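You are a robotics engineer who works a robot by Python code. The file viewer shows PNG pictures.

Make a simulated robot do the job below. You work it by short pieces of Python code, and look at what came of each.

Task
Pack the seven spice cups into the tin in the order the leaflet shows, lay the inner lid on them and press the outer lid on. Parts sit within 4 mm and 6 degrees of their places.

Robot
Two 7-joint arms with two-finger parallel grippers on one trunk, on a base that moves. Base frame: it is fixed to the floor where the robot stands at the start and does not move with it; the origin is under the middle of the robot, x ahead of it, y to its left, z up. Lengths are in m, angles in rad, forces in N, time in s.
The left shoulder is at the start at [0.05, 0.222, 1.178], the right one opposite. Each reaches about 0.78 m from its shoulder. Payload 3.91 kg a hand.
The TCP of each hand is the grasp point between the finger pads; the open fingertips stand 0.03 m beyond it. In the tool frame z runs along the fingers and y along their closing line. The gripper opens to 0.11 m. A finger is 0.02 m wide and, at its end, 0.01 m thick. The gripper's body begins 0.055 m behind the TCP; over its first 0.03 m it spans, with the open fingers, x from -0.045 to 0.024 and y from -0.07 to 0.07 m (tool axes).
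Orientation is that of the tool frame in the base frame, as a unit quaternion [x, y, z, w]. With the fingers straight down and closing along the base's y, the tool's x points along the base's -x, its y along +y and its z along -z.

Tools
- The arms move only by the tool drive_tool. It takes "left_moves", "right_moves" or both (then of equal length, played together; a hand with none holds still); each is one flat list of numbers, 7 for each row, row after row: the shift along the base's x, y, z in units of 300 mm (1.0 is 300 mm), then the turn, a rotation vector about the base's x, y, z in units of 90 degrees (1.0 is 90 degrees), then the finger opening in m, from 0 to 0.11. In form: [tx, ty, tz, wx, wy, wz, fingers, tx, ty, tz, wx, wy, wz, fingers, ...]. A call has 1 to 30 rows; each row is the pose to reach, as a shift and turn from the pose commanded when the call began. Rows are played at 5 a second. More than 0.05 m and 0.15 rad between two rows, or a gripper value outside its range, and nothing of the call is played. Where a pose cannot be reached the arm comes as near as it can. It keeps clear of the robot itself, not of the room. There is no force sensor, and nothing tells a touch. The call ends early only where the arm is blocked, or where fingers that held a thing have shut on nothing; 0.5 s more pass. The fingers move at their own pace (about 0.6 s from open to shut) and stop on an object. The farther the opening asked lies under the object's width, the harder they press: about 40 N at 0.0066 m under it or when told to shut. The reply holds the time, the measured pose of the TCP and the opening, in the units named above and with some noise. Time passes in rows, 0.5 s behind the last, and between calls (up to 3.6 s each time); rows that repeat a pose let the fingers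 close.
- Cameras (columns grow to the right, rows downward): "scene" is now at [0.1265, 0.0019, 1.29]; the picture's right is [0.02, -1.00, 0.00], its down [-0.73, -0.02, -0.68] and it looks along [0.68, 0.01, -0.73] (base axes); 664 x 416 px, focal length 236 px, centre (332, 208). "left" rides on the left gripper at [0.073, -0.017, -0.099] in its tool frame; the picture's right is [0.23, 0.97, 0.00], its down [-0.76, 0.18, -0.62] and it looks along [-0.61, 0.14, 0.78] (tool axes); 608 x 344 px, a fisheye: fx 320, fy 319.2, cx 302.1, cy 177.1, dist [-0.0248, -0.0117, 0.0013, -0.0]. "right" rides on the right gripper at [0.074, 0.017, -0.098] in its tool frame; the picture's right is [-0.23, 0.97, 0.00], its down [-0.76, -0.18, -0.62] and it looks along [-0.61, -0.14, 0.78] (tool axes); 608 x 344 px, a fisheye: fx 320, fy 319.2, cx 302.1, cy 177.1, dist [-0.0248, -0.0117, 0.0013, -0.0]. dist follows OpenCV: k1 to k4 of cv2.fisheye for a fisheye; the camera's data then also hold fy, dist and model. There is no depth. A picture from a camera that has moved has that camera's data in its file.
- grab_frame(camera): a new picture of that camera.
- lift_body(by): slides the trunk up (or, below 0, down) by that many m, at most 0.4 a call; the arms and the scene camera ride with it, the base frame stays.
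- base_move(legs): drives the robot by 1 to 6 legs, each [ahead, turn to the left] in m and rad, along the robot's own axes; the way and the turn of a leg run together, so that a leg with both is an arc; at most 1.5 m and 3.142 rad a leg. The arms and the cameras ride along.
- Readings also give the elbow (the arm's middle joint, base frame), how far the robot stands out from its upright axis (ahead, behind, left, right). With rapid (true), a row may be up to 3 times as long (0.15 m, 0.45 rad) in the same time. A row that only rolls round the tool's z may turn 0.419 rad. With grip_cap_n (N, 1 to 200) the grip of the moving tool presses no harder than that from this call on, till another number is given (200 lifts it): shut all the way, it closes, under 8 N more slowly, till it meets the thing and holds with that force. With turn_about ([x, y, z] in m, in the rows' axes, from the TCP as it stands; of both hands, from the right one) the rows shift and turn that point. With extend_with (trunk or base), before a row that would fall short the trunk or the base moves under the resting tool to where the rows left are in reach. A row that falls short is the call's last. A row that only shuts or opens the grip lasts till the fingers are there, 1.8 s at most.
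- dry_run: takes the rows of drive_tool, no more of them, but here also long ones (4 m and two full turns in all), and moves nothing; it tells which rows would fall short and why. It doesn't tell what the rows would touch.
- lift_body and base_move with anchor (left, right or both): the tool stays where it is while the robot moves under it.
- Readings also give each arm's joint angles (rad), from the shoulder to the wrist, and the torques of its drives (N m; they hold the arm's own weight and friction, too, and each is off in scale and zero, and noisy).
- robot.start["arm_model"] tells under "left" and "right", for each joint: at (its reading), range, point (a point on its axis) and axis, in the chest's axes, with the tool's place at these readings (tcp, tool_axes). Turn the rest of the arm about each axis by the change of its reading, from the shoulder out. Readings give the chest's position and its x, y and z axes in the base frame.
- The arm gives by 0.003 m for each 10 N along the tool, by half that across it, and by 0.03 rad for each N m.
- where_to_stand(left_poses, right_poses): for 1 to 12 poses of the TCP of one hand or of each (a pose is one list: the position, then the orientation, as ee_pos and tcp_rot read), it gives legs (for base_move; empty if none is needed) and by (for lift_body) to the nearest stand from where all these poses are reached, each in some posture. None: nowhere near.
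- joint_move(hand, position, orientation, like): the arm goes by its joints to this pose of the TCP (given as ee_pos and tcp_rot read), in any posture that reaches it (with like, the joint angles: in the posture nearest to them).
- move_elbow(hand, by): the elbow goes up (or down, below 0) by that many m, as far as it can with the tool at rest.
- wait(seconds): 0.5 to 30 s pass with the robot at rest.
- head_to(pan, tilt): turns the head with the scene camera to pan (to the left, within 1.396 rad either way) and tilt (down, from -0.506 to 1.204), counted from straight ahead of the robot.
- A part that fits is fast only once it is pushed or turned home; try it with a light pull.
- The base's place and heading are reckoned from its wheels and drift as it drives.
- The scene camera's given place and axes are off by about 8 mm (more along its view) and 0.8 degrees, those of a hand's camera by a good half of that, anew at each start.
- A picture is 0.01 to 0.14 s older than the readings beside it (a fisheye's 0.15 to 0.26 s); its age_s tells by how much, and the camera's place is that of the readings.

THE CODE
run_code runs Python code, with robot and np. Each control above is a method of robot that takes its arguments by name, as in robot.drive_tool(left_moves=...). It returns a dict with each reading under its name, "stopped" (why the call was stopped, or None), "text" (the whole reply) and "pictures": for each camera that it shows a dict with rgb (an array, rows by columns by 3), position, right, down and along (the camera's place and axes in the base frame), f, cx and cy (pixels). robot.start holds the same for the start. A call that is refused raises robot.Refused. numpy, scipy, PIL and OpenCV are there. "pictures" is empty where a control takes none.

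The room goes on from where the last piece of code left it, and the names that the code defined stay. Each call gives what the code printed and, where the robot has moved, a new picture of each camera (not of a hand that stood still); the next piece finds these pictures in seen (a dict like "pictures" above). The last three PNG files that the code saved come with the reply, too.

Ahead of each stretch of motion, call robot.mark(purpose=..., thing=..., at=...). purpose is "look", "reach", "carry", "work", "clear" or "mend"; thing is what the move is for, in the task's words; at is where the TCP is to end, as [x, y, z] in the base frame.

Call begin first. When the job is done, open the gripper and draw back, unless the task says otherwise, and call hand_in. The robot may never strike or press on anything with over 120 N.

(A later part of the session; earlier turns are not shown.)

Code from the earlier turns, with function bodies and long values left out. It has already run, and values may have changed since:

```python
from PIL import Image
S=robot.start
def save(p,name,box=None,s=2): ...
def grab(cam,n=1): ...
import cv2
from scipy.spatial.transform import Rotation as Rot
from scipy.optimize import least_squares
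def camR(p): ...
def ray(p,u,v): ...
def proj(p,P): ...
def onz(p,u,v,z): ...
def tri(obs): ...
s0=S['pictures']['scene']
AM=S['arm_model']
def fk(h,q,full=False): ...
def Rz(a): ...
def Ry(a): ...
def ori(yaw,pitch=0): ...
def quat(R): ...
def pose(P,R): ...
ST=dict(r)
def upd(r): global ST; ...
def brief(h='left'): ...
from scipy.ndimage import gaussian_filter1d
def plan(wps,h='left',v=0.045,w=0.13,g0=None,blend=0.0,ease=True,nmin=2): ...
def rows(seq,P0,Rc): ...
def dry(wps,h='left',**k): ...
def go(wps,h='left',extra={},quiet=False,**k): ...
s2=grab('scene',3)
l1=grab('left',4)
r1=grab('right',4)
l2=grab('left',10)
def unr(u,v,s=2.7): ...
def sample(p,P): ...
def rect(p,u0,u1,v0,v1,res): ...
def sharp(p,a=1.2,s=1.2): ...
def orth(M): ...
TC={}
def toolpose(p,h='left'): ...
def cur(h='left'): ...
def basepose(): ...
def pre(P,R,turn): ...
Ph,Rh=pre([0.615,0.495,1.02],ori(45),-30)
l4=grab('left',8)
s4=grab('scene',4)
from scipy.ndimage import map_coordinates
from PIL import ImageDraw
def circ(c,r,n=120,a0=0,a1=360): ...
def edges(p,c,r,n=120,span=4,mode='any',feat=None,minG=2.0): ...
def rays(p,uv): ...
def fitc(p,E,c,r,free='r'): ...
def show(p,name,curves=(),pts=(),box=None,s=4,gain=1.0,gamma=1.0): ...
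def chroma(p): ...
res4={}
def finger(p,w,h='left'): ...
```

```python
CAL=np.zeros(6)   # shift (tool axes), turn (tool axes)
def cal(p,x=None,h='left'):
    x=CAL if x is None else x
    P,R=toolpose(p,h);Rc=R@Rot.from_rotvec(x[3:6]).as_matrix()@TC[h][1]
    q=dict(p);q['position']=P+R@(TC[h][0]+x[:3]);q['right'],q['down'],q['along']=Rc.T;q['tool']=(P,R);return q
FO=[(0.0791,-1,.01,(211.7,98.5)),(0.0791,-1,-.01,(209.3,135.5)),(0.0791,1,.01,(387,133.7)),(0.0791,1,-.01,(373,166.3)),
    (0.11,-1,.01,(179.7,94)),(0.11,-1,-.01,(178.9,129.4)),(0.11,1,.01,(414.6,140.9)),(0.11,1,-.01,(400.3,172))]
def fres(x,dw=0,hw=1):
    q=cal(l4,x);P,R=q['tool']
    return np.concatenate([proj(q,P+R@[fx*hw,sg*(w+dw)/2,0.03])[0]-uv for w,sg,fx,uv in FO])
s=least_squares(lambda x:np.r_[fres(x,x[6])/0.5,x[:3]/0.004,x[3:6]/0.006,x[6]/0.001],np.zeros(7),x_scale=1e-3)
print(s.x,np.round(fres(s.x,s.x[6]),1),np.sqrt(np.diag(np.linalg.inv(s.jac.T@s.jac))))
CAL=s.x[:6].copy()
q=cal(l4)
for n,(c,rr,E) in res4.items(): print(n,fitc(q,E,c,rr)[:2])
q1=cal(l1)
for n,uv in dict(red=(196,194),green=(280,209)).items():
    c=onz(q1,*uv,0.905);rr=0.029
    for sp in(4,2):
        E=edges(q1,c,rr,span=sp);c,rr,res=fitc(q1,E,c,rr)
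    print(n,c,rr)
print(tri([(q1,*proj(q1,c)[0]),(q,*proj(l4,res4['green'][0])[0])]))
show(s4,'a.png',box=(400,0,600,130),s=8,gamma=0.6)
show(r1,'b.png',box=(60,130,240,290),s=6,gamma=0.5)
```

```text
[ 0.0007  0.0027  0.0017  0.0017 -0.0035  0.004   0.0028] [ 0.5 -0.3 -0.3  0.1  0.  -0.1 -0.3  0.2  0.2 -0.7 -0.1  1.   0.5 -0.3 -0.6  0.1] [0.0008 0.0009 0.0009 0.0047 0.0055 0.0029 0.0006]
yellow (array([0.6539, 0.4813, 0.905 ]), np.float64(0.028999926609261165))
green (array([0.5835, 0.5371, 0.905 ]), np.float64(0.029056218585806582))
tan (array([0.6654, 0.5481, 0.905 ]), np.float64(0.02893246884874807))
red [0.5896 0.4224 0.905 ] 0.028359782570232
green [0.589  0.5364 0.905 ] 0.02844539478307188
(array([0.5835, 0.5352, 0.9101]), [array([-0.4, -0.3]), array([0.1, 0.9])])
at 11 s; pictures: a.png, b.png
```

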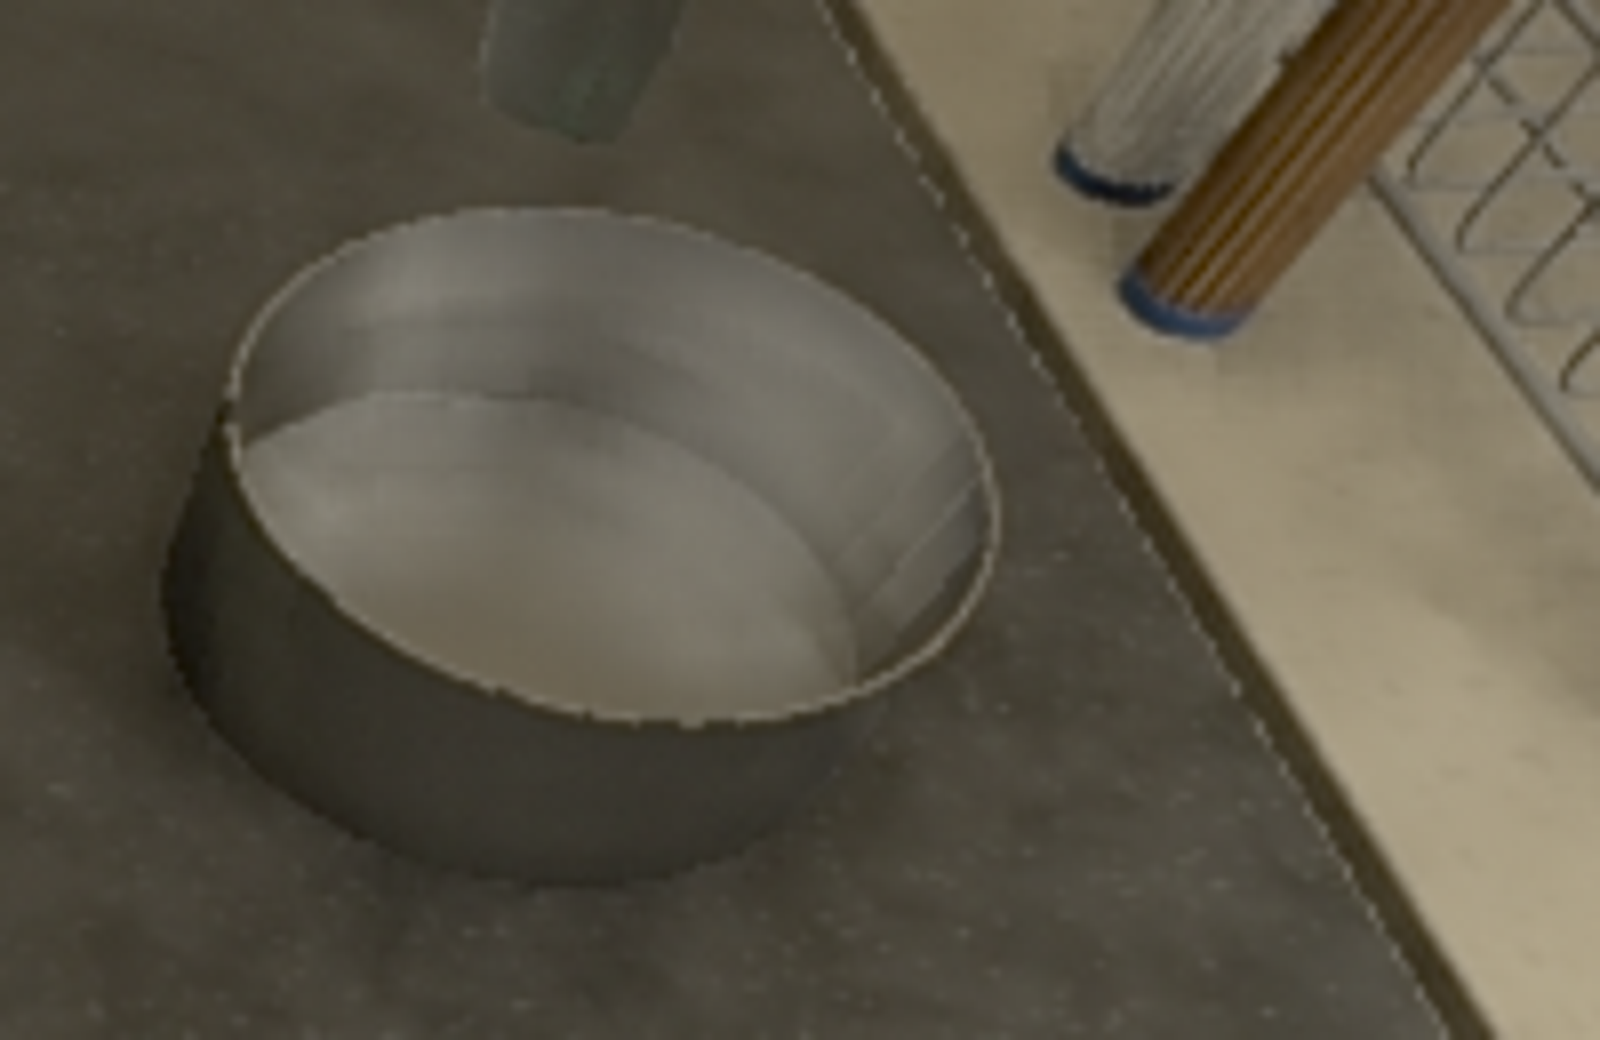

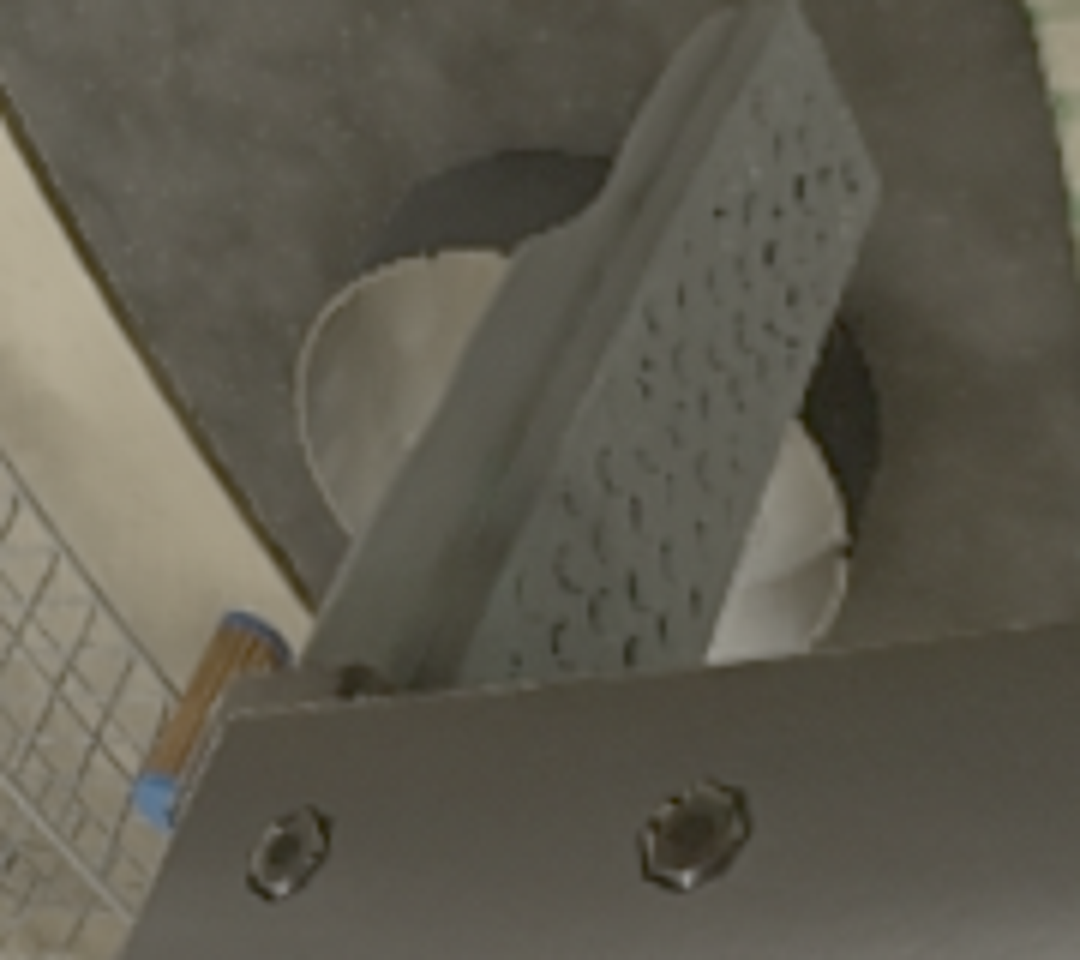

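```python
E=np.array([(232,400),(330,252),(540,205),(800,275),(960,410),(997,520),(930,655),(700,722),(450,670),(290,560)])/8+(400,0)
for z in(0.915,0.92,0.925):
    c,rr,res=fitc(s4,E,[0.62,-0.41,z],0.093);print(c,rr,np.round(res,1))
    Eb=np.array([(160,590),(200,715),(350,830),(560,885),(760,835)])/8+(400,0)
    print('  bottom',fitc(s4,Eb,[0.62,-0.41,.86],rr,'z')[0],fitc(s4,Eb,[0.62,-0.41,z-.06],rr,'')[0])
print('jar',onz(s4,400+1185/8,300/8,0.88),onz(s4,400+1120/8,165/8,0.88),tri([(s0,1463/2.5,337/2.5),(r1,60+155/6,130+800/6)]))
robot.mark(purpose="reach",thing="tan spice cup",at=[0.662,0.545,0.925])
wp=[([0.660,0.543,0.968],ori(45),0.076)]
r=dry(wp)
if 'every row' in r['text']:
    go(wp);l5=grab('left',8);save(l5,'a.png',s=2.7)
```

```text
[ 0.6358 -0.4103  0.915 ] 0.09815521721100301 [-0.   0.1 -0.1 -0.5  0.1  0.2  0.1 -0.5 -0.1  0.6]
  bottom [ 0.6378 -0.4103  0.8608] [ 0.6424 -0.4143  0.855 ]
[ 0.6298 -0.4048  0.92  ] 0.0967453468576917 [-0.   0.1 -0.1 -0.5  0.1  0.2  0.1 -0.5 -0.1  0.6]
  bottom [ 0.6317 -0.4049  0.8666] [ 0.637  -0.4093  0.86  ]
[ 0.6237 -0.3993  0.925 ] 0.0953354771440292 [-0.   0.1 -0.1 -0.5  0.1  0.2  0.1 -0.5 -0.1  0.6]
  bottom [ 0.6256 -0.3994  0.8724] [ 0.6316 -0.4043  0.865 ]
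jar [ 0.709  -0.6459  0.88  ] [ 0.7716 -0.6573  0.88  ] (array([ 0.7647, -0.7154,  0.9243]), [array([-3.7,  1.7]), array([-2.2,  1.5])])
4 every row is in reach
t 12.4 stop None left [0.6617 0.5438 0.9667] ypr [44.84  0.17 -0.02] w 0.076 q [0.661, 1.792, -1.127, 0.949, 1.991, -1.319, 0.452] tau [3.29, 13.62, 4.29, -2.69, 0.0, 0.12, 0.04] elb [0.4002, 0.436, 1.222] base [0.1217, -0.0025, -0.521] chest [0.1208, 0.0015, 1.1787]
at 12 s; pictures: scene, left, a.png
```

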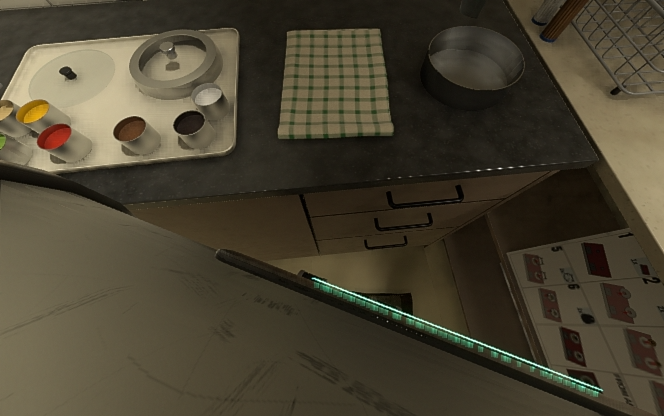

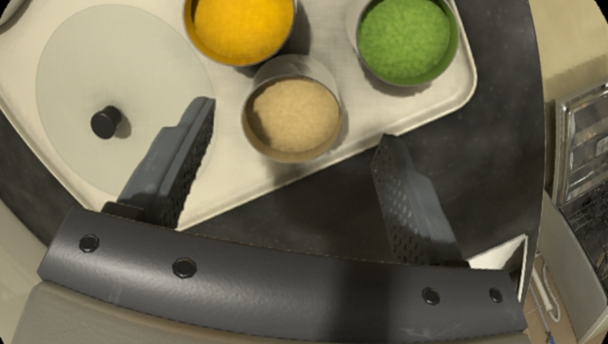

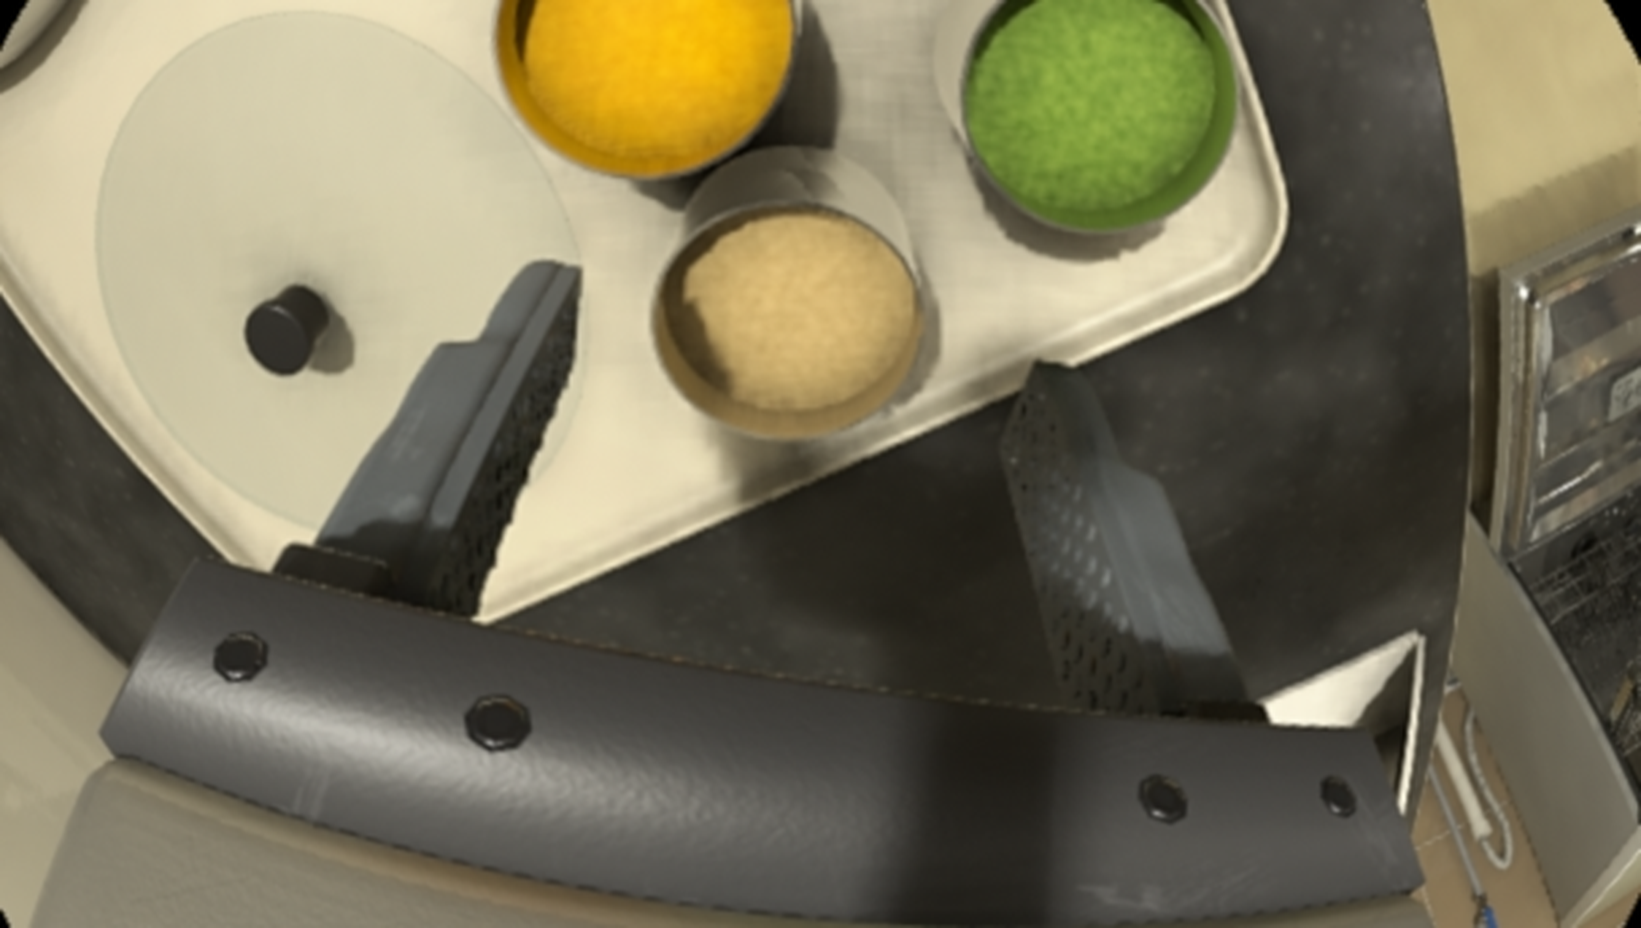

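```python
def fingermask(p,w,h='left',grow=0.003):
    P,R=p['tool'];m=np.zeros((344,608),np.uint8)
    for sg in(-1,1):
        for (z0,z1,t) in((0.008,0.03+grow,0.011),(-0.06,0.014,0.02)):
            pts=np.array([[x,sg*(w/2+y),z] for x in(-.01-grow,.01+grow) for y in(-grow+.001,t+grow) for z in np.linspace(z0,z1,5)])
            cv2.fillConvexPoly(m,cv2.convexHull(proj(p,P+pts@R.T).astype(np.int32)),1)
    cv2.fillPoly(m,[np.array([(0,344),(0,290),(30,225),(68,198),(180,222),(330,248),(505,262),(535,330),(560,344)])],1)
    yy,xx=np.mgrid[:344,:608];m[np.hypot(xx-302,yy-177)>325]=1
    return m
def unmask(E,m): return E[m[E[:,1].astype(int),E[:,0].astype(int)]==0]
def track(p,c,r,w,spans=(5,2.5,2),free='r',mode='any',minG=2.0,n=120,feat=None,m=None):
    m=fingermask(p,w) if m is None else m;c=np.array(c,float)
    for sp in spans:
        E=unmask(edges(p,c,r,n=n,span=sp,mode=mode,minG=minG,feat=feat),m);c,r,res=fitc(p,E,c,r,free)
    return c,r,E[abs(res)<1.0]
q4,q5=cal(l4),cal(l5)
OBS=[]
for nm,c in dict(tan=[0.662,0.545,0.91],yellow=[0.652,0.481,0.91],green=[0.583,0.535,.91]).items():
    for p,raw,w in((q4,l4,.0791),(q5,l5,.076)):
        cc,rr,E=track(p,c,0.0283,w);OBS.append((nm,raw,E));print(nm,cc,rr,len(E))
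E=np.array([(98,240),(150,80),(290,9),(450,80),(560,220),(150,400),(300,520)])/2.7
c,rr,_=fitc(q5,E,[0.76,0.45,0.868],0.09)
for p,raw,w in((q4,l4,.0791),(q5,l5,.076)):
    cc,r2,E=track(p,c,rr,w,minG=1.5,mode='up');OBS.append(('ilid',raw,E));print('ilid',cc,r2,len(E))
def cres(p,E,c,r):
    D=rays(p,E);o=p['position'];t=(c[2]-o[2])/D[:,2];Q=o+D*t[:,None]
    return (np.linalg.norm(Q[:,:2]-c[:2],axis=1)-r)/t*p['f']
def rays(p,uv):
    uv=np.asarray(uv)
    if p.get('model')=='fisheye':
        x=(uv[:,0]-p['cx'])/p['f']; y=(uv[:,1]-p['cy'])/p['fy']; td=np.maximum(np.hypot(x,y),1e-9); th=td; k=p['dist']
        for _ in range(12): th=td/(1+k[0]*th**2+k[1]*th**4+k[2]*th**6+k[3]*th**8)
        d=np.c_[np.sin(th)*x/td,np.sin(th)*y/td,np.cos(th)]
    else: d=np.c_[(uv[:,0]-p['cx'])/p['f'],(uv[:,1]-p['cy'])/p['f'],np.ones(len(uv))]
    d=d@camR(p).T;return d/np.linalg.norm(d,axis=1)[:,None]
def unp(x): return dict(tan=(np.r_[x[7:9],x[13]],x[14]),yellow=(np.r_[x[9:11],x[13]],x[14]),green=(np.r_[x[11:13],x[13]],x[14]),ilid=(x[15:18],x[18]))
def f(x):
    o=unp(x)
    return np.r_[np.concatenate([cres(cal(raw,x[:6]),E,*o[nm])/1.0 for nm,raw,E in OBS]),fres(x,x[6])/0.5,x[:3]/0.004,x[3:6]/0.006,x[6]/0.002]
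x0=np.r_[CAL,0.002,.662,.545,.652,.481,.583,.535,.91,.0283,cc,r2]
s=least_squares(f,x0,x_scale=1e-3,loss='soft_l1');print(s.x,'\n',np.sqrt(np.diag(np.linalg.inv(s.jac.T@s.jac))))
o=unp(s.x);print([(nm,np.round(np.std(cres(cal(raw,s.x[:6]),E,*o[nm])),2)) for nm,raw,E in OBS])
q5=cal(l5,s.x[:6]);c,rr=o['tan']
Eb=np.array([(690,200),(720,165),(790,146),(850,162),(895,205)])/2.7
print('tan bottom',fitc(q5,Eb,np.r_[c[:2],.868],rr,'z'))
show(q5,'a.png',[circ(*o[k]) for k in o]+[circ(c-[0,0,0.042],rr),finger(l5,0.076)],box=(20,0,480,220),s=3.6)
```

```text
tan [0.6632 0.5453 0.91  ] 0.028270128722007803 89
tan [0.6639 0.5428 0.91  ] 0.02772190322684268 45
yellow [0.652  0.4801 0.91  ] 0.028293001202213897 85
yellow [0.653  0.4811 0.91  ] 0.02884379102686399 25
green [0.5832 0.5346 0.91  ] 0.028381134812369067 112
green [0.5858 0.5349 0.91  ] 0.027598775351376104 27
ilid [0.7921 0.4785 0.868 ] 0.09124468598572352 83
ilid [0.7954 0.4836 0.868 ] 0.08965392954850164 72
[0.0003 0.0047 0.001  0.0082 0.0021 0.0177 0.0029 0.6655 0.5459 0.6541 0.4805 0.584  0.537  0.9046 0.0291 0.819  0.4804 0.8408 0.1023] 
 [0.0008 0.0003 0.0014 0.0025 0.002  0.0023 0.001  0.0005 0.0007 0.0005 0.0007 0.0005 0.0008 0.0015 0.0001 0.0013 0.0008 0.002  0.0006]
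[('tan', np.float64(0.97)), ('tan', np.float64(1.33)), ('yellow', np.float64(0.62)), ('yellow', np.float64(1.05)), ('green', np.float64(0.32)), ('green', np.float64(0.65)), ('ilid', np.float64(1.39)), ('ilid', np.float64(0.69))]
tan bottom (array([0.6717, 0.5512, 0.8645]), np.float64(0.029056024111110974), array([-0.1239,  0.8653,  0.0484, -0.2657,  0.1037]))
at 12 s; pictures: a.png
```

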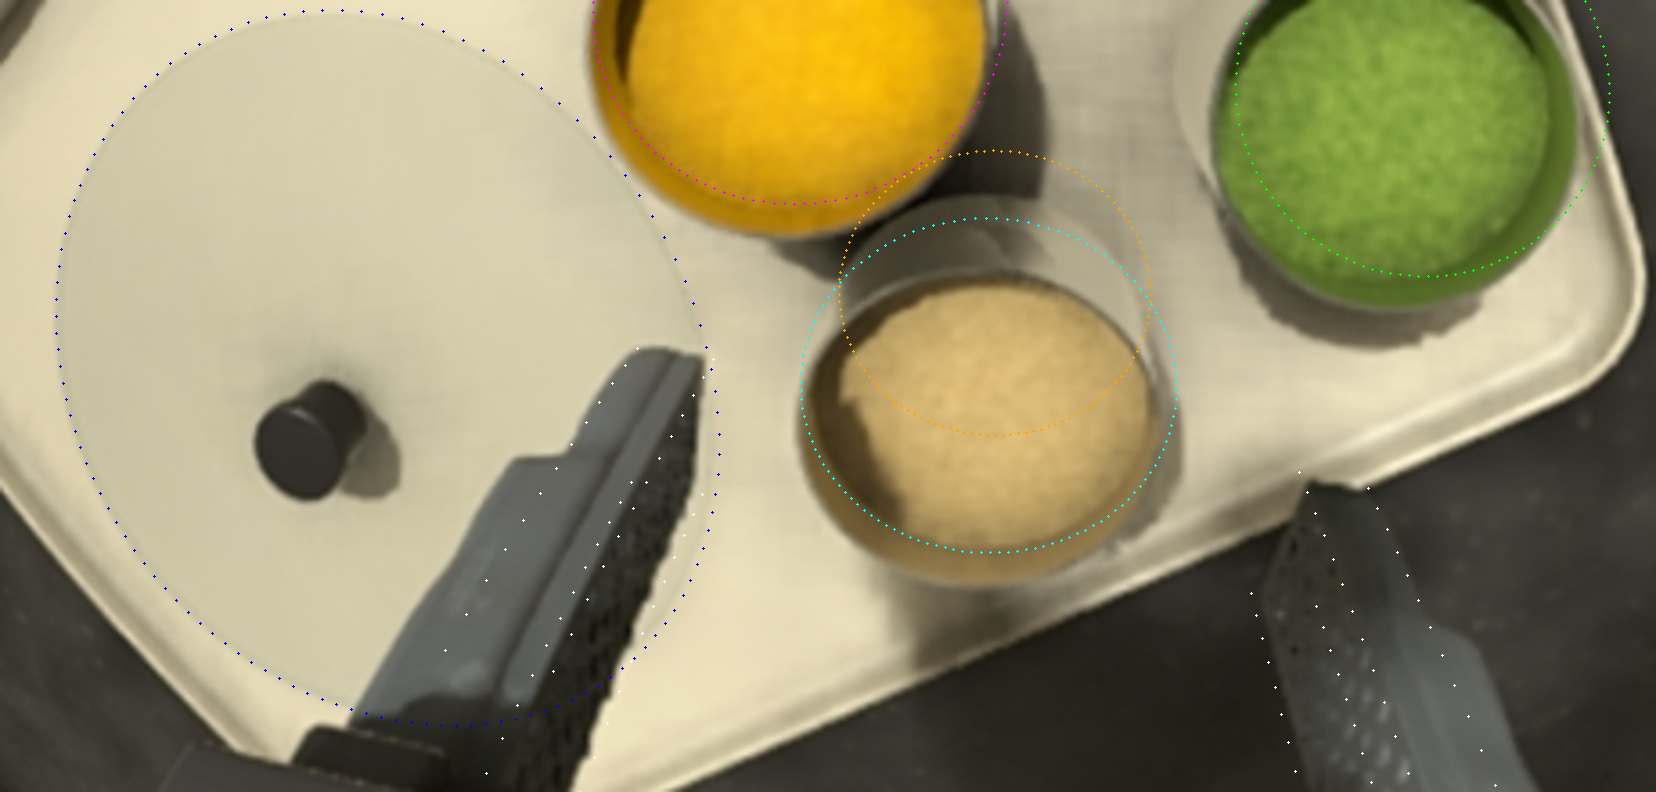

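```python
q4,q5=cal(l4),cal(l5)
OBS=[o for o in OBS if o[1] is l4 and o[0]!='ilid']+[o for o in OBS if o[1] is l5 and o[0]=='ilid']
man=dict(tan=[(797,425),(860,305),(990,268),(1110,315),(1163,430),(1100,545),(975,587),(850,540)],
 yellow=[(585,50),(630,175),(790,240),(930,175),(990,40)],green=[(1212,130),(1270,262),(1400,312),(1520,255),(1580,120),(1545,10),(1260,10)])
for nm,pts in man.items():
    E=np.array(pts)/3.6+(20,0);c,rr,res=fitc(q5,E,[.66,.54,.89],.03)
    cc,rr,E=track(q5,c,rr,.076,spans=(2.5,2));OBS.append((nm,l5,E));print(nm,cc,rr,len(E))
E=np.array([(203,320),(250,205),(370,162),(500,210),(620,400),(560,535),(260,440)])/2.7
c,rr,_=fitc(q4,E,[0.76,0.45,0.85],0.09);cc,r2,E=track(q4,c,rr,.0791,spans=(2.5,2),minG=1.5,mode='up');OBS.append(('ilid',l4,E));print(cc,r2,len(E))
x0=np.r_[CAL,0.002,.68,.56,.66,.481,.583,.535,.89,.03,cc,r2]
s=least_squares(f,x0,x_scale=1e-3,loss='soft_l1');print(s.x,'\n',np.sqrt(np.diag(np.linalg.inv(s.jac.T@s.jac))))
o=unp(s.x);print([(nm,np.round(np.std(cres(cal(raw,s.x[:6]),E,*o[nm])),2)) for nm,raw,E in OBS])
q5=cal(l5,s.x[:6]);q4=cal(l4,s.x[:6]);c,rr=o['tan']
print('tan bottom',fitc(q5,Eb,np.r_[c[:2],.85],rr,'z'))
show(q5,'a.png',[circ(*o[k]) for k in o]+[circ(c-[0,0,0.045],rr)],box=(20,0,480,220),s=3.6)
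show(q4,'b.png',[circ(*o[k]) for k in o]+[circ(o['green'][0]-[0,0,0.045],rr)],box=(20,0,480,220),s=3.6)
```

```text
tan [0.6758 0.5585 0.89  ] 0.031174063461041297 81
yellow [271.3627 376.6824   0.89  ] 463.44832944316016 0
green [0.5871 0.5443 0.89  ] 0.03145395697310416 44
[0.808  0.4824 0.85  ] 0.09821596883231393 66
[ 0.0035  0.0055  0.0032  0.0138 -0.0244  0.0179  0.0027  0.6794  0.5614  0.6647  0.4867  0.5878  0.5483  0.8839  0.0321  0.8214  0.4841  0.8445  0.1038] 
 [0.0008 0.0003 0.0013 0.0023 0.0017 0.002  0.001  0.0006 0.0008 0.0006 0.0007 0.0005 0.0008 0.0016 0.0001 0.0012 0.0008 0.0018 0.0006]
numpy/_core/_methods.py:222: RuntimeWarning: Degrees of freedom <= 0 for slice
  ret = _var(a, axis=axis, dtype=dtype, out=out, ddof=ddof,
numpy/_core/_methods.py:180: RuntimeWarning: invalid value encountered in divide
  arrmean = um.true_divide(arrmean, div, out=arrmean,
numpy/_core/_methods.py:214: RuntimeWarning: invalid value encountered in scalar divide
  ret = ret.dtype.type(ret / rcount)
[('tan', np.float64(0.91)), ('yellow', np.float64(0.4)), ('green', np.float64(0.45)), ('ilid', np.float64(0.64)), ('tan', np.float64(0.66)), ('yellow', np.float64(nan)), ('green', np.float64(0.81)), ('ilid', np.float64(0.96))]
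tan bottom (array([0.6796, 0.56  , 0.8425]), np.float64(0.032129306327173986), array([-0.1288,  0.7908,  0.0388, -0.2505,  0.1034]))
at 12 s; pictures: a.png, b.png
```

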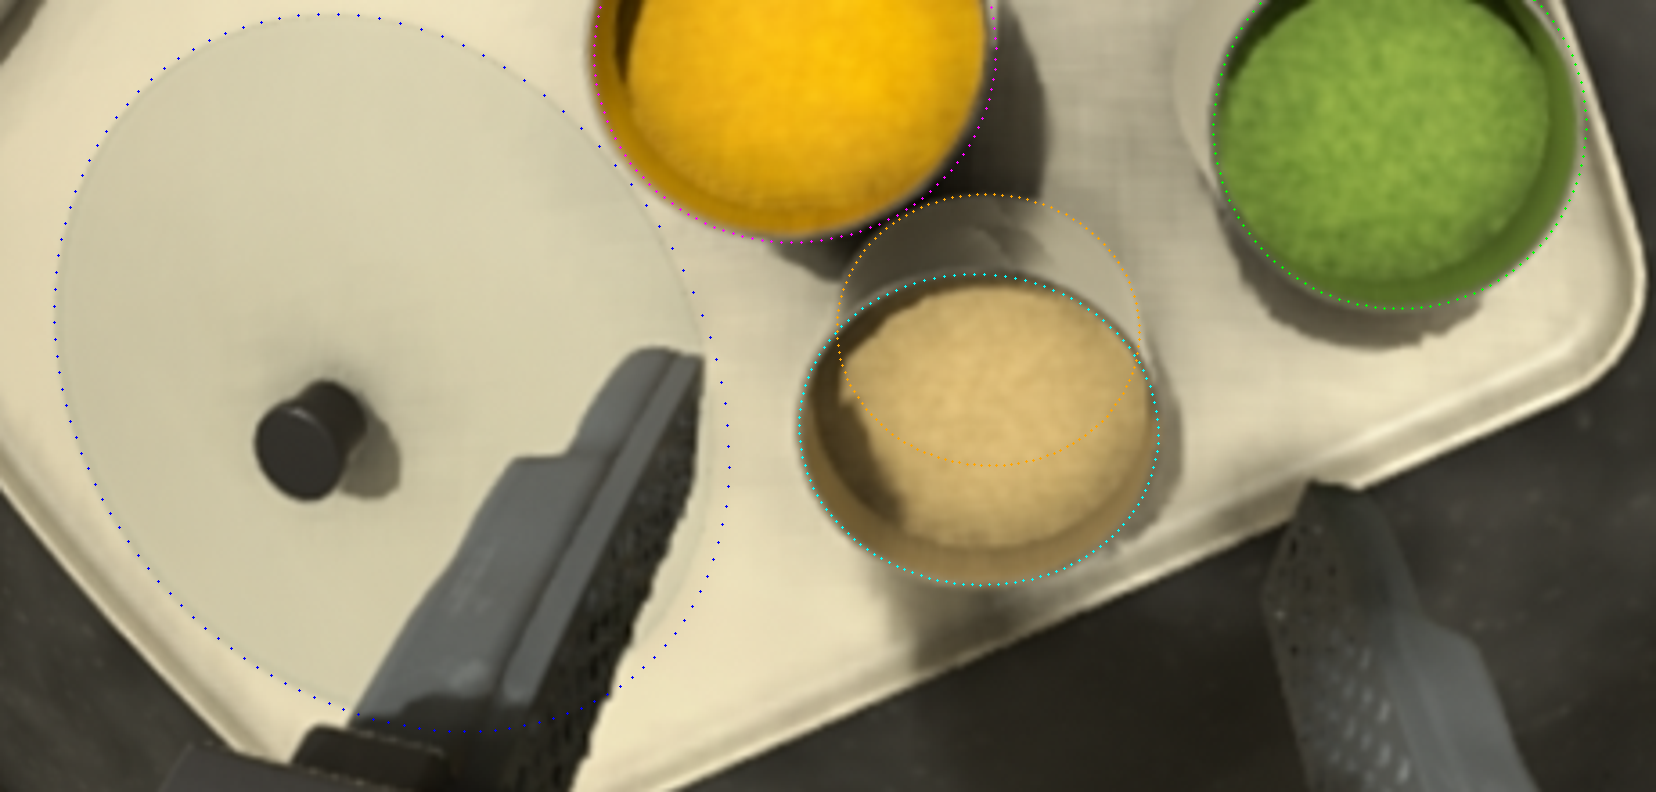

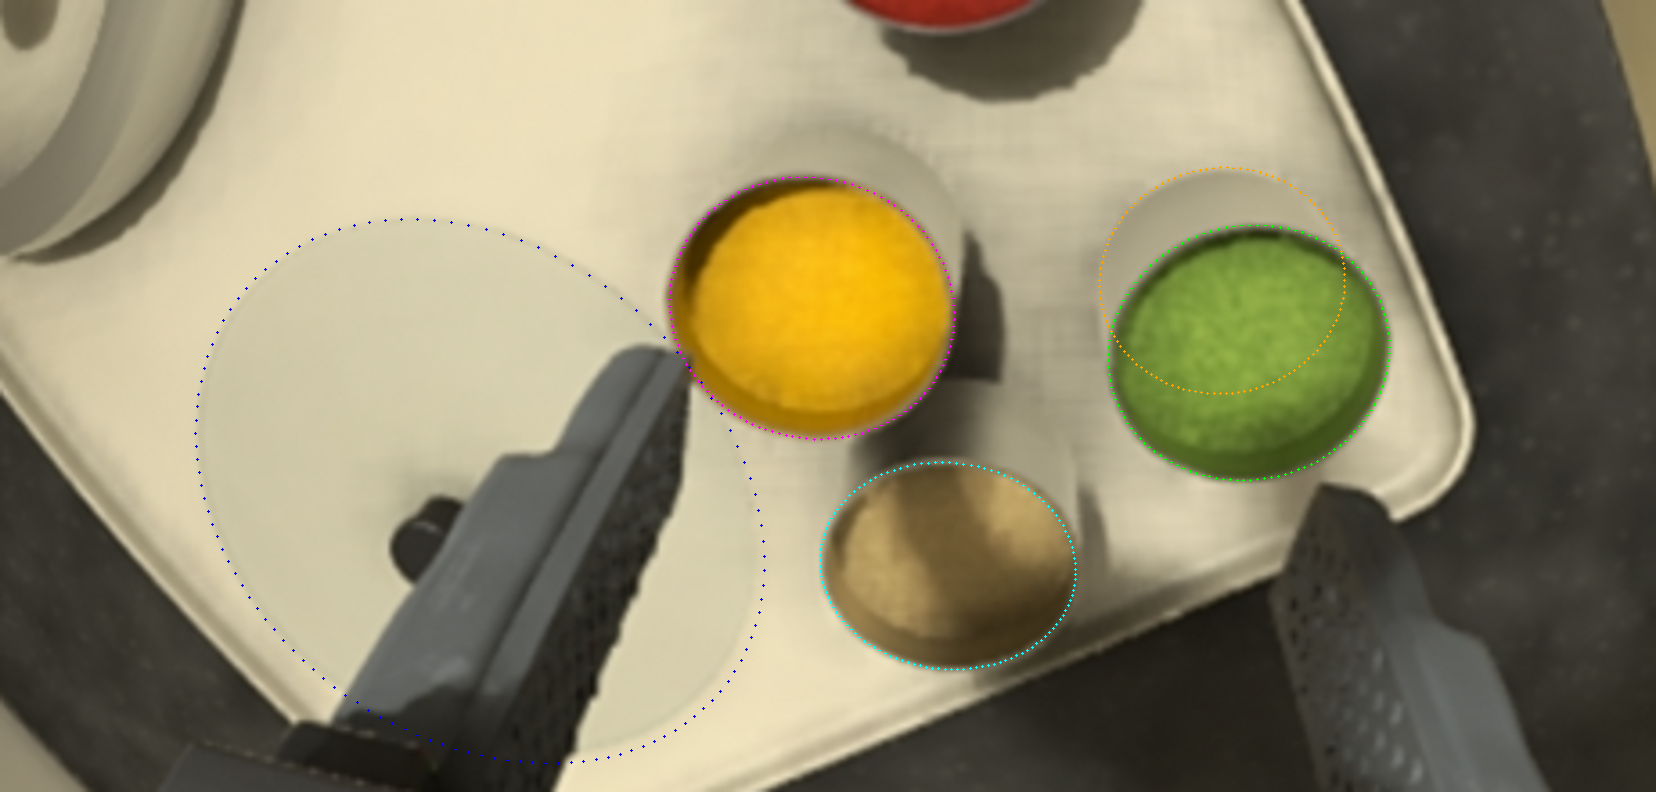

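```python
g=robot.grab_frame(camera='left');print(g['text'],g['taken']);p=g['pictures']['left']
print({k:v for k,v in p.items() if k!='rgb'});print({k:v for k,v in l5.items() if k!='rgb'})
l5b=grab('left',6)
def gray(p): return np.asarray(p['rgb']).astype(np.float32).mean(2)
print(cv2.phaseCorrelate(gray(l5)[0:90,150:480],gray(l5b)[0:90,150:480]))
E=np.array(man['yellow'])/3.6+(20,0);c,rr,res=fitc(q5,E,[.664,.486,.885],.032)
cc,rr,E=track(q5,c,rr,.076,spans=(2.5,2));OBS[5]=('yellow',l5,E);print(cc,rr,len(E))
def nudge(p,d):
    q=dict(p);Q=Rot.from_rotvec(d[3:]).as_matrix();q['position']=p['position']+d[:3]
    for k in('right','down','along'):q[k]=Q@p[k]
    return q
def f2(x,sp,sr):
    o=unp(x);V={id(l4):nudge(cal(l4,x[:6]),x[19:25]),id(l5):nudge(cal(l5,x[:6]),np.r_[0,0,0,x[25:27],0])}
    return np.r_[np.concatenate([cres(V[id(raw)],E,*o[nm])/1.0 for nm,raw,E in OBS]),fres(x,x[6])/0.5,x[:3]/0.004,x[3:6]/0.006,x[6]/0.002,x[19:22]/sp,x[22:27]/sr]
for sp,sr in((0.001,0.003),(0.003,0.01),(0.003,0.0005)):
    s2_=least_squares(f2,np.r_[s.x,np.zeros(8)],x_scale=1e-3,loss='soft_l1',args=(sp,sr));x=s2_.x
    print(sp,sr,s2_.cost,x[:7],x[7:19],x[19:])
    o=unp(x);V={id(l4):nudge(cal(l4,x[:6]),x[19:25]),id(l5):nudge(cal(l5,x[:6]),np.r_[0,0,0,x[25:27],0])}
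    print([(nm,float(np.round(np.std(cres(V[id(raw)],E,*o[nm])),2))) for nm,raw,E in OBS])
for raw,qq,ch in((l4,[0.695, 2.08, -1.15, 1.405, 2.039, -1.285, 0.649],0),(l5,ST['left_joint angles'],0)):
    P,R=fk('left',qq);print(np.array(ST['chest position'])+Rz(-29.83)@P,toolpose(raw)[0])
print(ST['chest axes'])
```

```text
taken 
{'position': array([0.6219, 0.4799, 1.0654]), 'right': array([-0.8485,  0.5292,  0.0005]), 'down': array([0.4153, 0.6653, 0.6204]), 'along': array([ 0.328 ,  0.5267, -0.7843]), 'f': 320.0, 'cx': 302.1, 'cy': 177.1, 'fy': 319.2, 'dist': array([-0.0248, -0.0117,  0.0013, -0.    ]), 'model': 'fisheye', 'age_s': 0.234}
{'position': array([0.6219, 0.4799, 1.0654]), 'right': array([-0.8485,  0.5292,  0.0005]), 'down': array([0.4153, 0.6653, 0.6204]), 'along': array([ 0.328 ,  0.5267, -0.7843]), 'f': 320.0, 'cx': 302.1, 'cy': 177.1, 'fy': 319.2, 'dist': array([-0.0248, -0.0117,  0.0013, -0.    ]), 'model': 'fisheye', 'age_s': 0.234}
((-0.006745378593990381, -0.003167640343413325), 0.9924343056148953)
[0.6655 0.4859 0.885 ] 0.03141343121785376 69
0.001 0.003 94.53628607035861 [ 0.0017  0.0032  0.0007  0.0049 -0.0056  0.0064  0.0037] [0.6753 0.5558 0.663  0.4833 0.5876 0.5424 0.8923 0.0309 0.8084 0.4817 0.8558 0.0967] [ 0.0044 -0.0029 -0.0002  0.007  -0.0002  0.01   -0.0067 -0.0011]
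[('tan', 0.7), ('yellow', 0.5), ('green', 0.28), ('ilid', 0.33), ('tan', 0.59), ('yellow', 0.52), ('green', 0.55), ('ilid', 0.36)]
0.003 0.01 83.37085469960697 [ 0.0015  0.0027  0.0004  0.0023 -0.0033  0.0047  0.0039] [0.6758 0.5553 0.6638 0.4827 0.588  0.5416 0.8923 0.0309 0.807  0.4813 0.8585 0.0957] [ 0.0047 -0.0045 -0.0005  0.0101 -0.0042  0.0131 -0.0094 -0.0051]
[('tan', 0.65), ('yellow', 0.5), ('green', 0.24), ('ilid', 0.38), ('tan', 0.58), ('yellow', 0.49), ('green', 0.48), ('ilid', 0.38)]
0.003 0.0005 107.12658248864439 [ 0.0017  0.003   0.0006  0.0037 -0.005   0.0054  0.0038] [0.676  0.5579 0.6633 0.4844 0.587  0.5448 0.89   0.0313 0.8181 0.4831 0.8445 0.1014] [ 0.0028 -0.0003  0.0015  0.0004  0.0001  0.0008 -0.0004 -0.0001]
[('tan', 0.86), ('yellow', 0.52), ('green', 0.38), ('ilid', 0.29), ('tan', 0.66), ('yellow', 0.65), ('green', 0.85), ('ilid', 0.38)]
[0.6157 0.494  1.0199] [0.6146 0.4932 1.0202]
[0.6611 0.5443 0.9674] [0.6617 0.5438 0.9667]
[[0.8672, -0.4979, 0.0], [0.4979, 0.8672, -0.0001], [0.0001, 0.0001, 1.0]]
at 12 s; pictures: none, as the robot has not moved
```

```python
def top(p,z,x0,x1,y0,y1,res=0.0005):
    xs=np.arange(x1,x0,-res);ys=np.arange(y1,y0,-res)
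    P=np.stack(np.broadcast_arrays(xs[:,None],ys[None,:],z),-1).astype(float)
    return np.clip(sample(p,P),0,255)
CAL=np.array([0.0015,0.0028,0.0006,0.0025,-0.0035,0.0047])
q4,q5=cal(l4),cal(l5)
A=top(q4,0.85,0.45,1.0,0.25,0.9,0.0008);B=top(q5,0.85,0.45,1.0,0.25,0.9,0.0008)
gm=lambda a,g=0.6:255*(a/255)**g
save(gm(np.hstack([A,B])),'a.png',s=1)
save(gm(np.dstack([A.mean(2),B.mean(2),B.mean(2)])),'b.png',s=1.8)
save(np.hstack([l4['rgb'][60:344,500:],l5['rgb'][60:344,500:]]),'c.png',s=5)
```

```text
at 12 s; pictures: a.png, b.png, c.png
```

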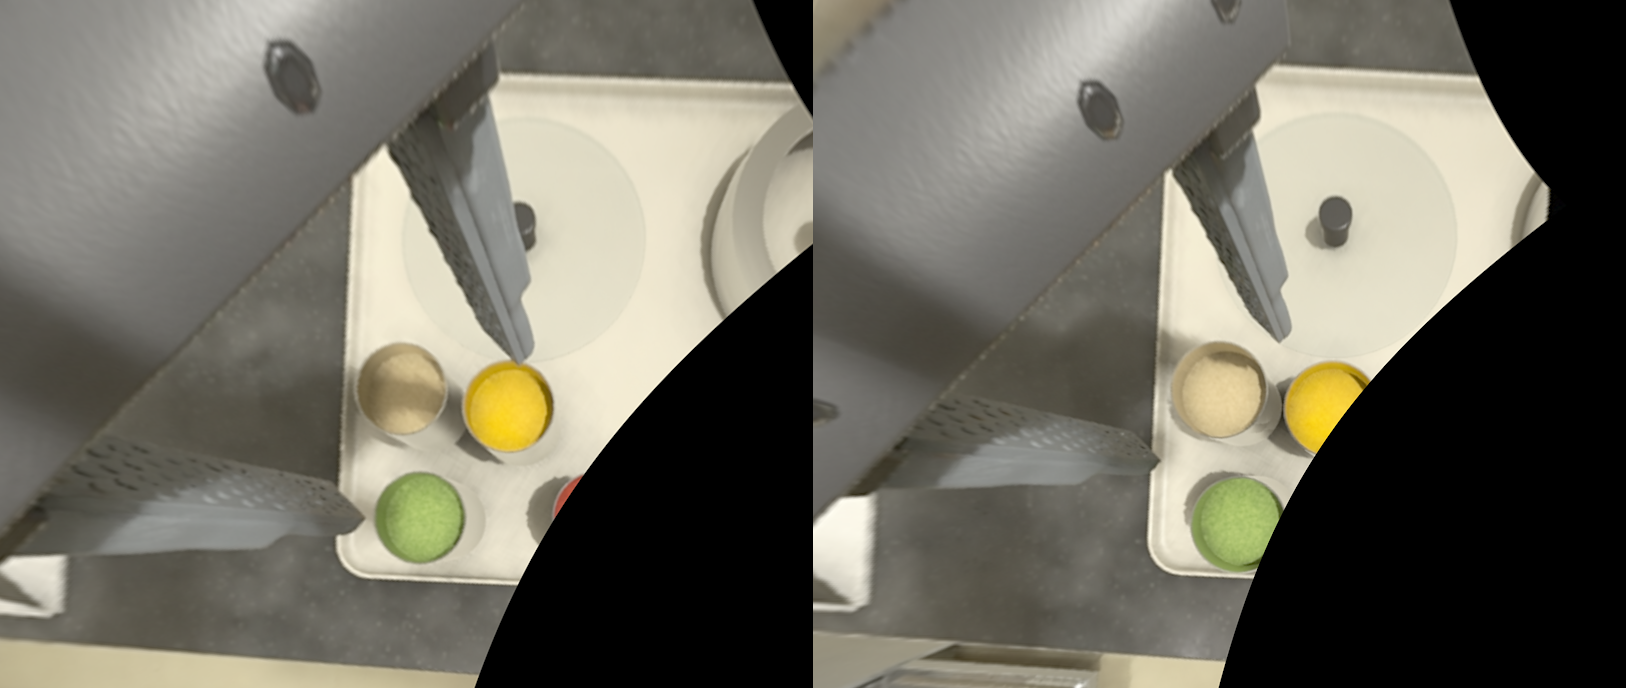

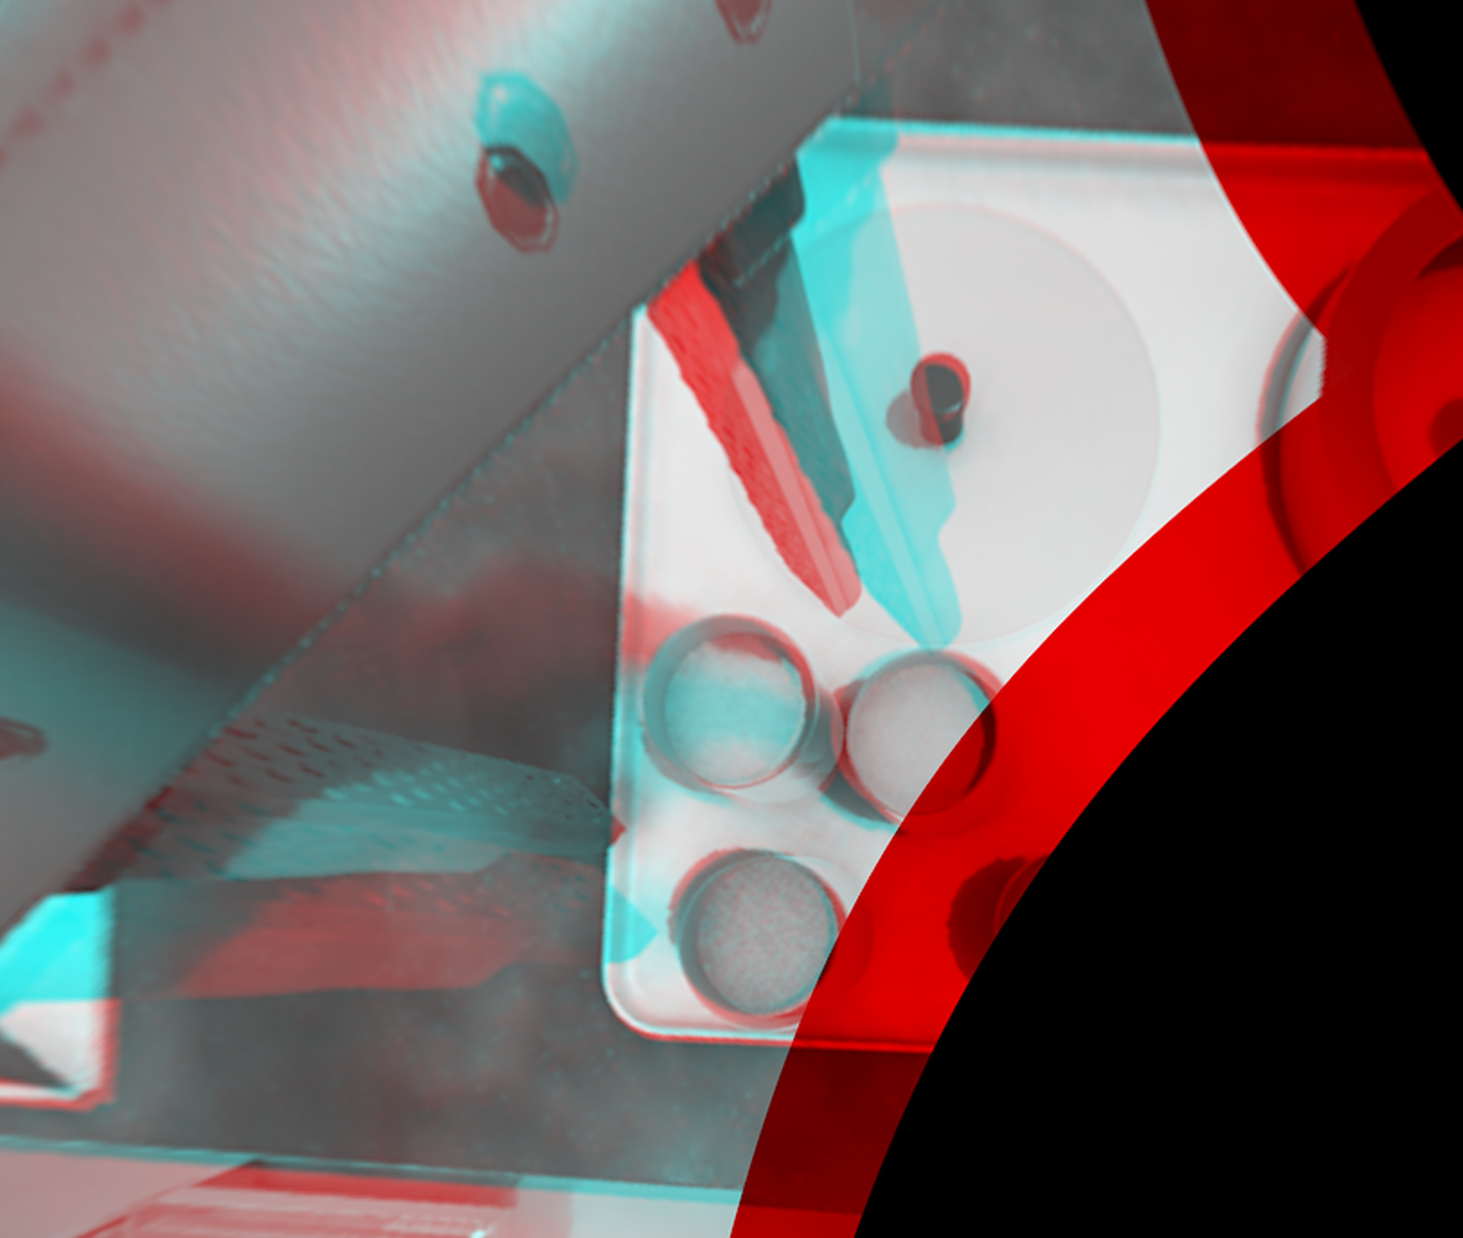

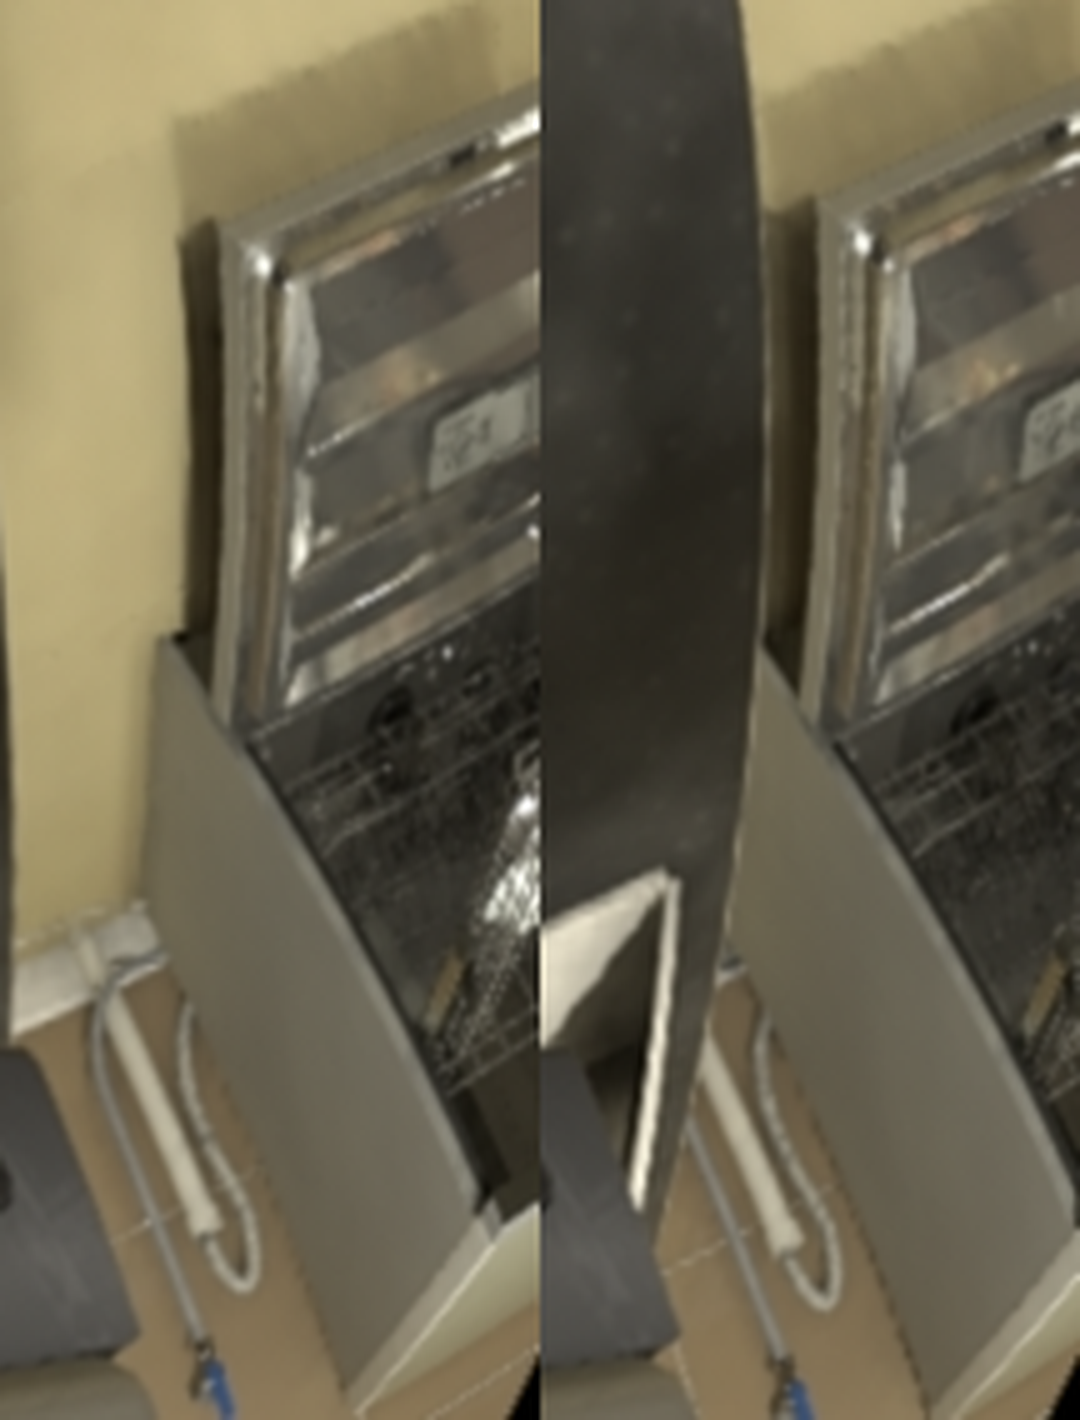

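```python
c,rr,E=track(q5,[0.675,0.557,0.891],0.031,.076,spans=(3,2));print(c,rr)
T=np.r_[c[:2],0.909]
robot.mark(purpose="reach",thing="tan spice cup",at=[float(x) for x in T])
wp=[(T+[0,0,0.028],ori(45),0.076),(T,None,None)]
r=dry(wp,v=0.02,blend=0.5)
if 'every row' in r['text']:
    go(wp,v=0.02,blend=0.5);l6=grab('left',8);q6=cal(l6)
    P,R=q6['tool']
    show(q6,'a.png',[circ(c,rr),circ(np.r_[P[:2],0.891],rr)],box=(20,0,480,260),s=3.6)
```

```text
[0.6754 0.558  0.891 ] 0.031174120076137277
5 every row is in reach
t 13.8 stop None left [0.6747 0.5575 0.9104] ypr [45.25 -0.31  0.22] w 0.076 q [0.628, 1.613, -1.154, 0.717, 2.0, -1.26, 0.358] tau [4.0, 14.15, 3.41, -2.89, 0.0, 0.18, 0.02] elb [0.4309, 0.4237, 1.1772] base [0.1217, -0.0025, -0.521] chest [0.1207, 0.0014, 1.1787]
at 14 s; pictures: scene, left, a.png
```

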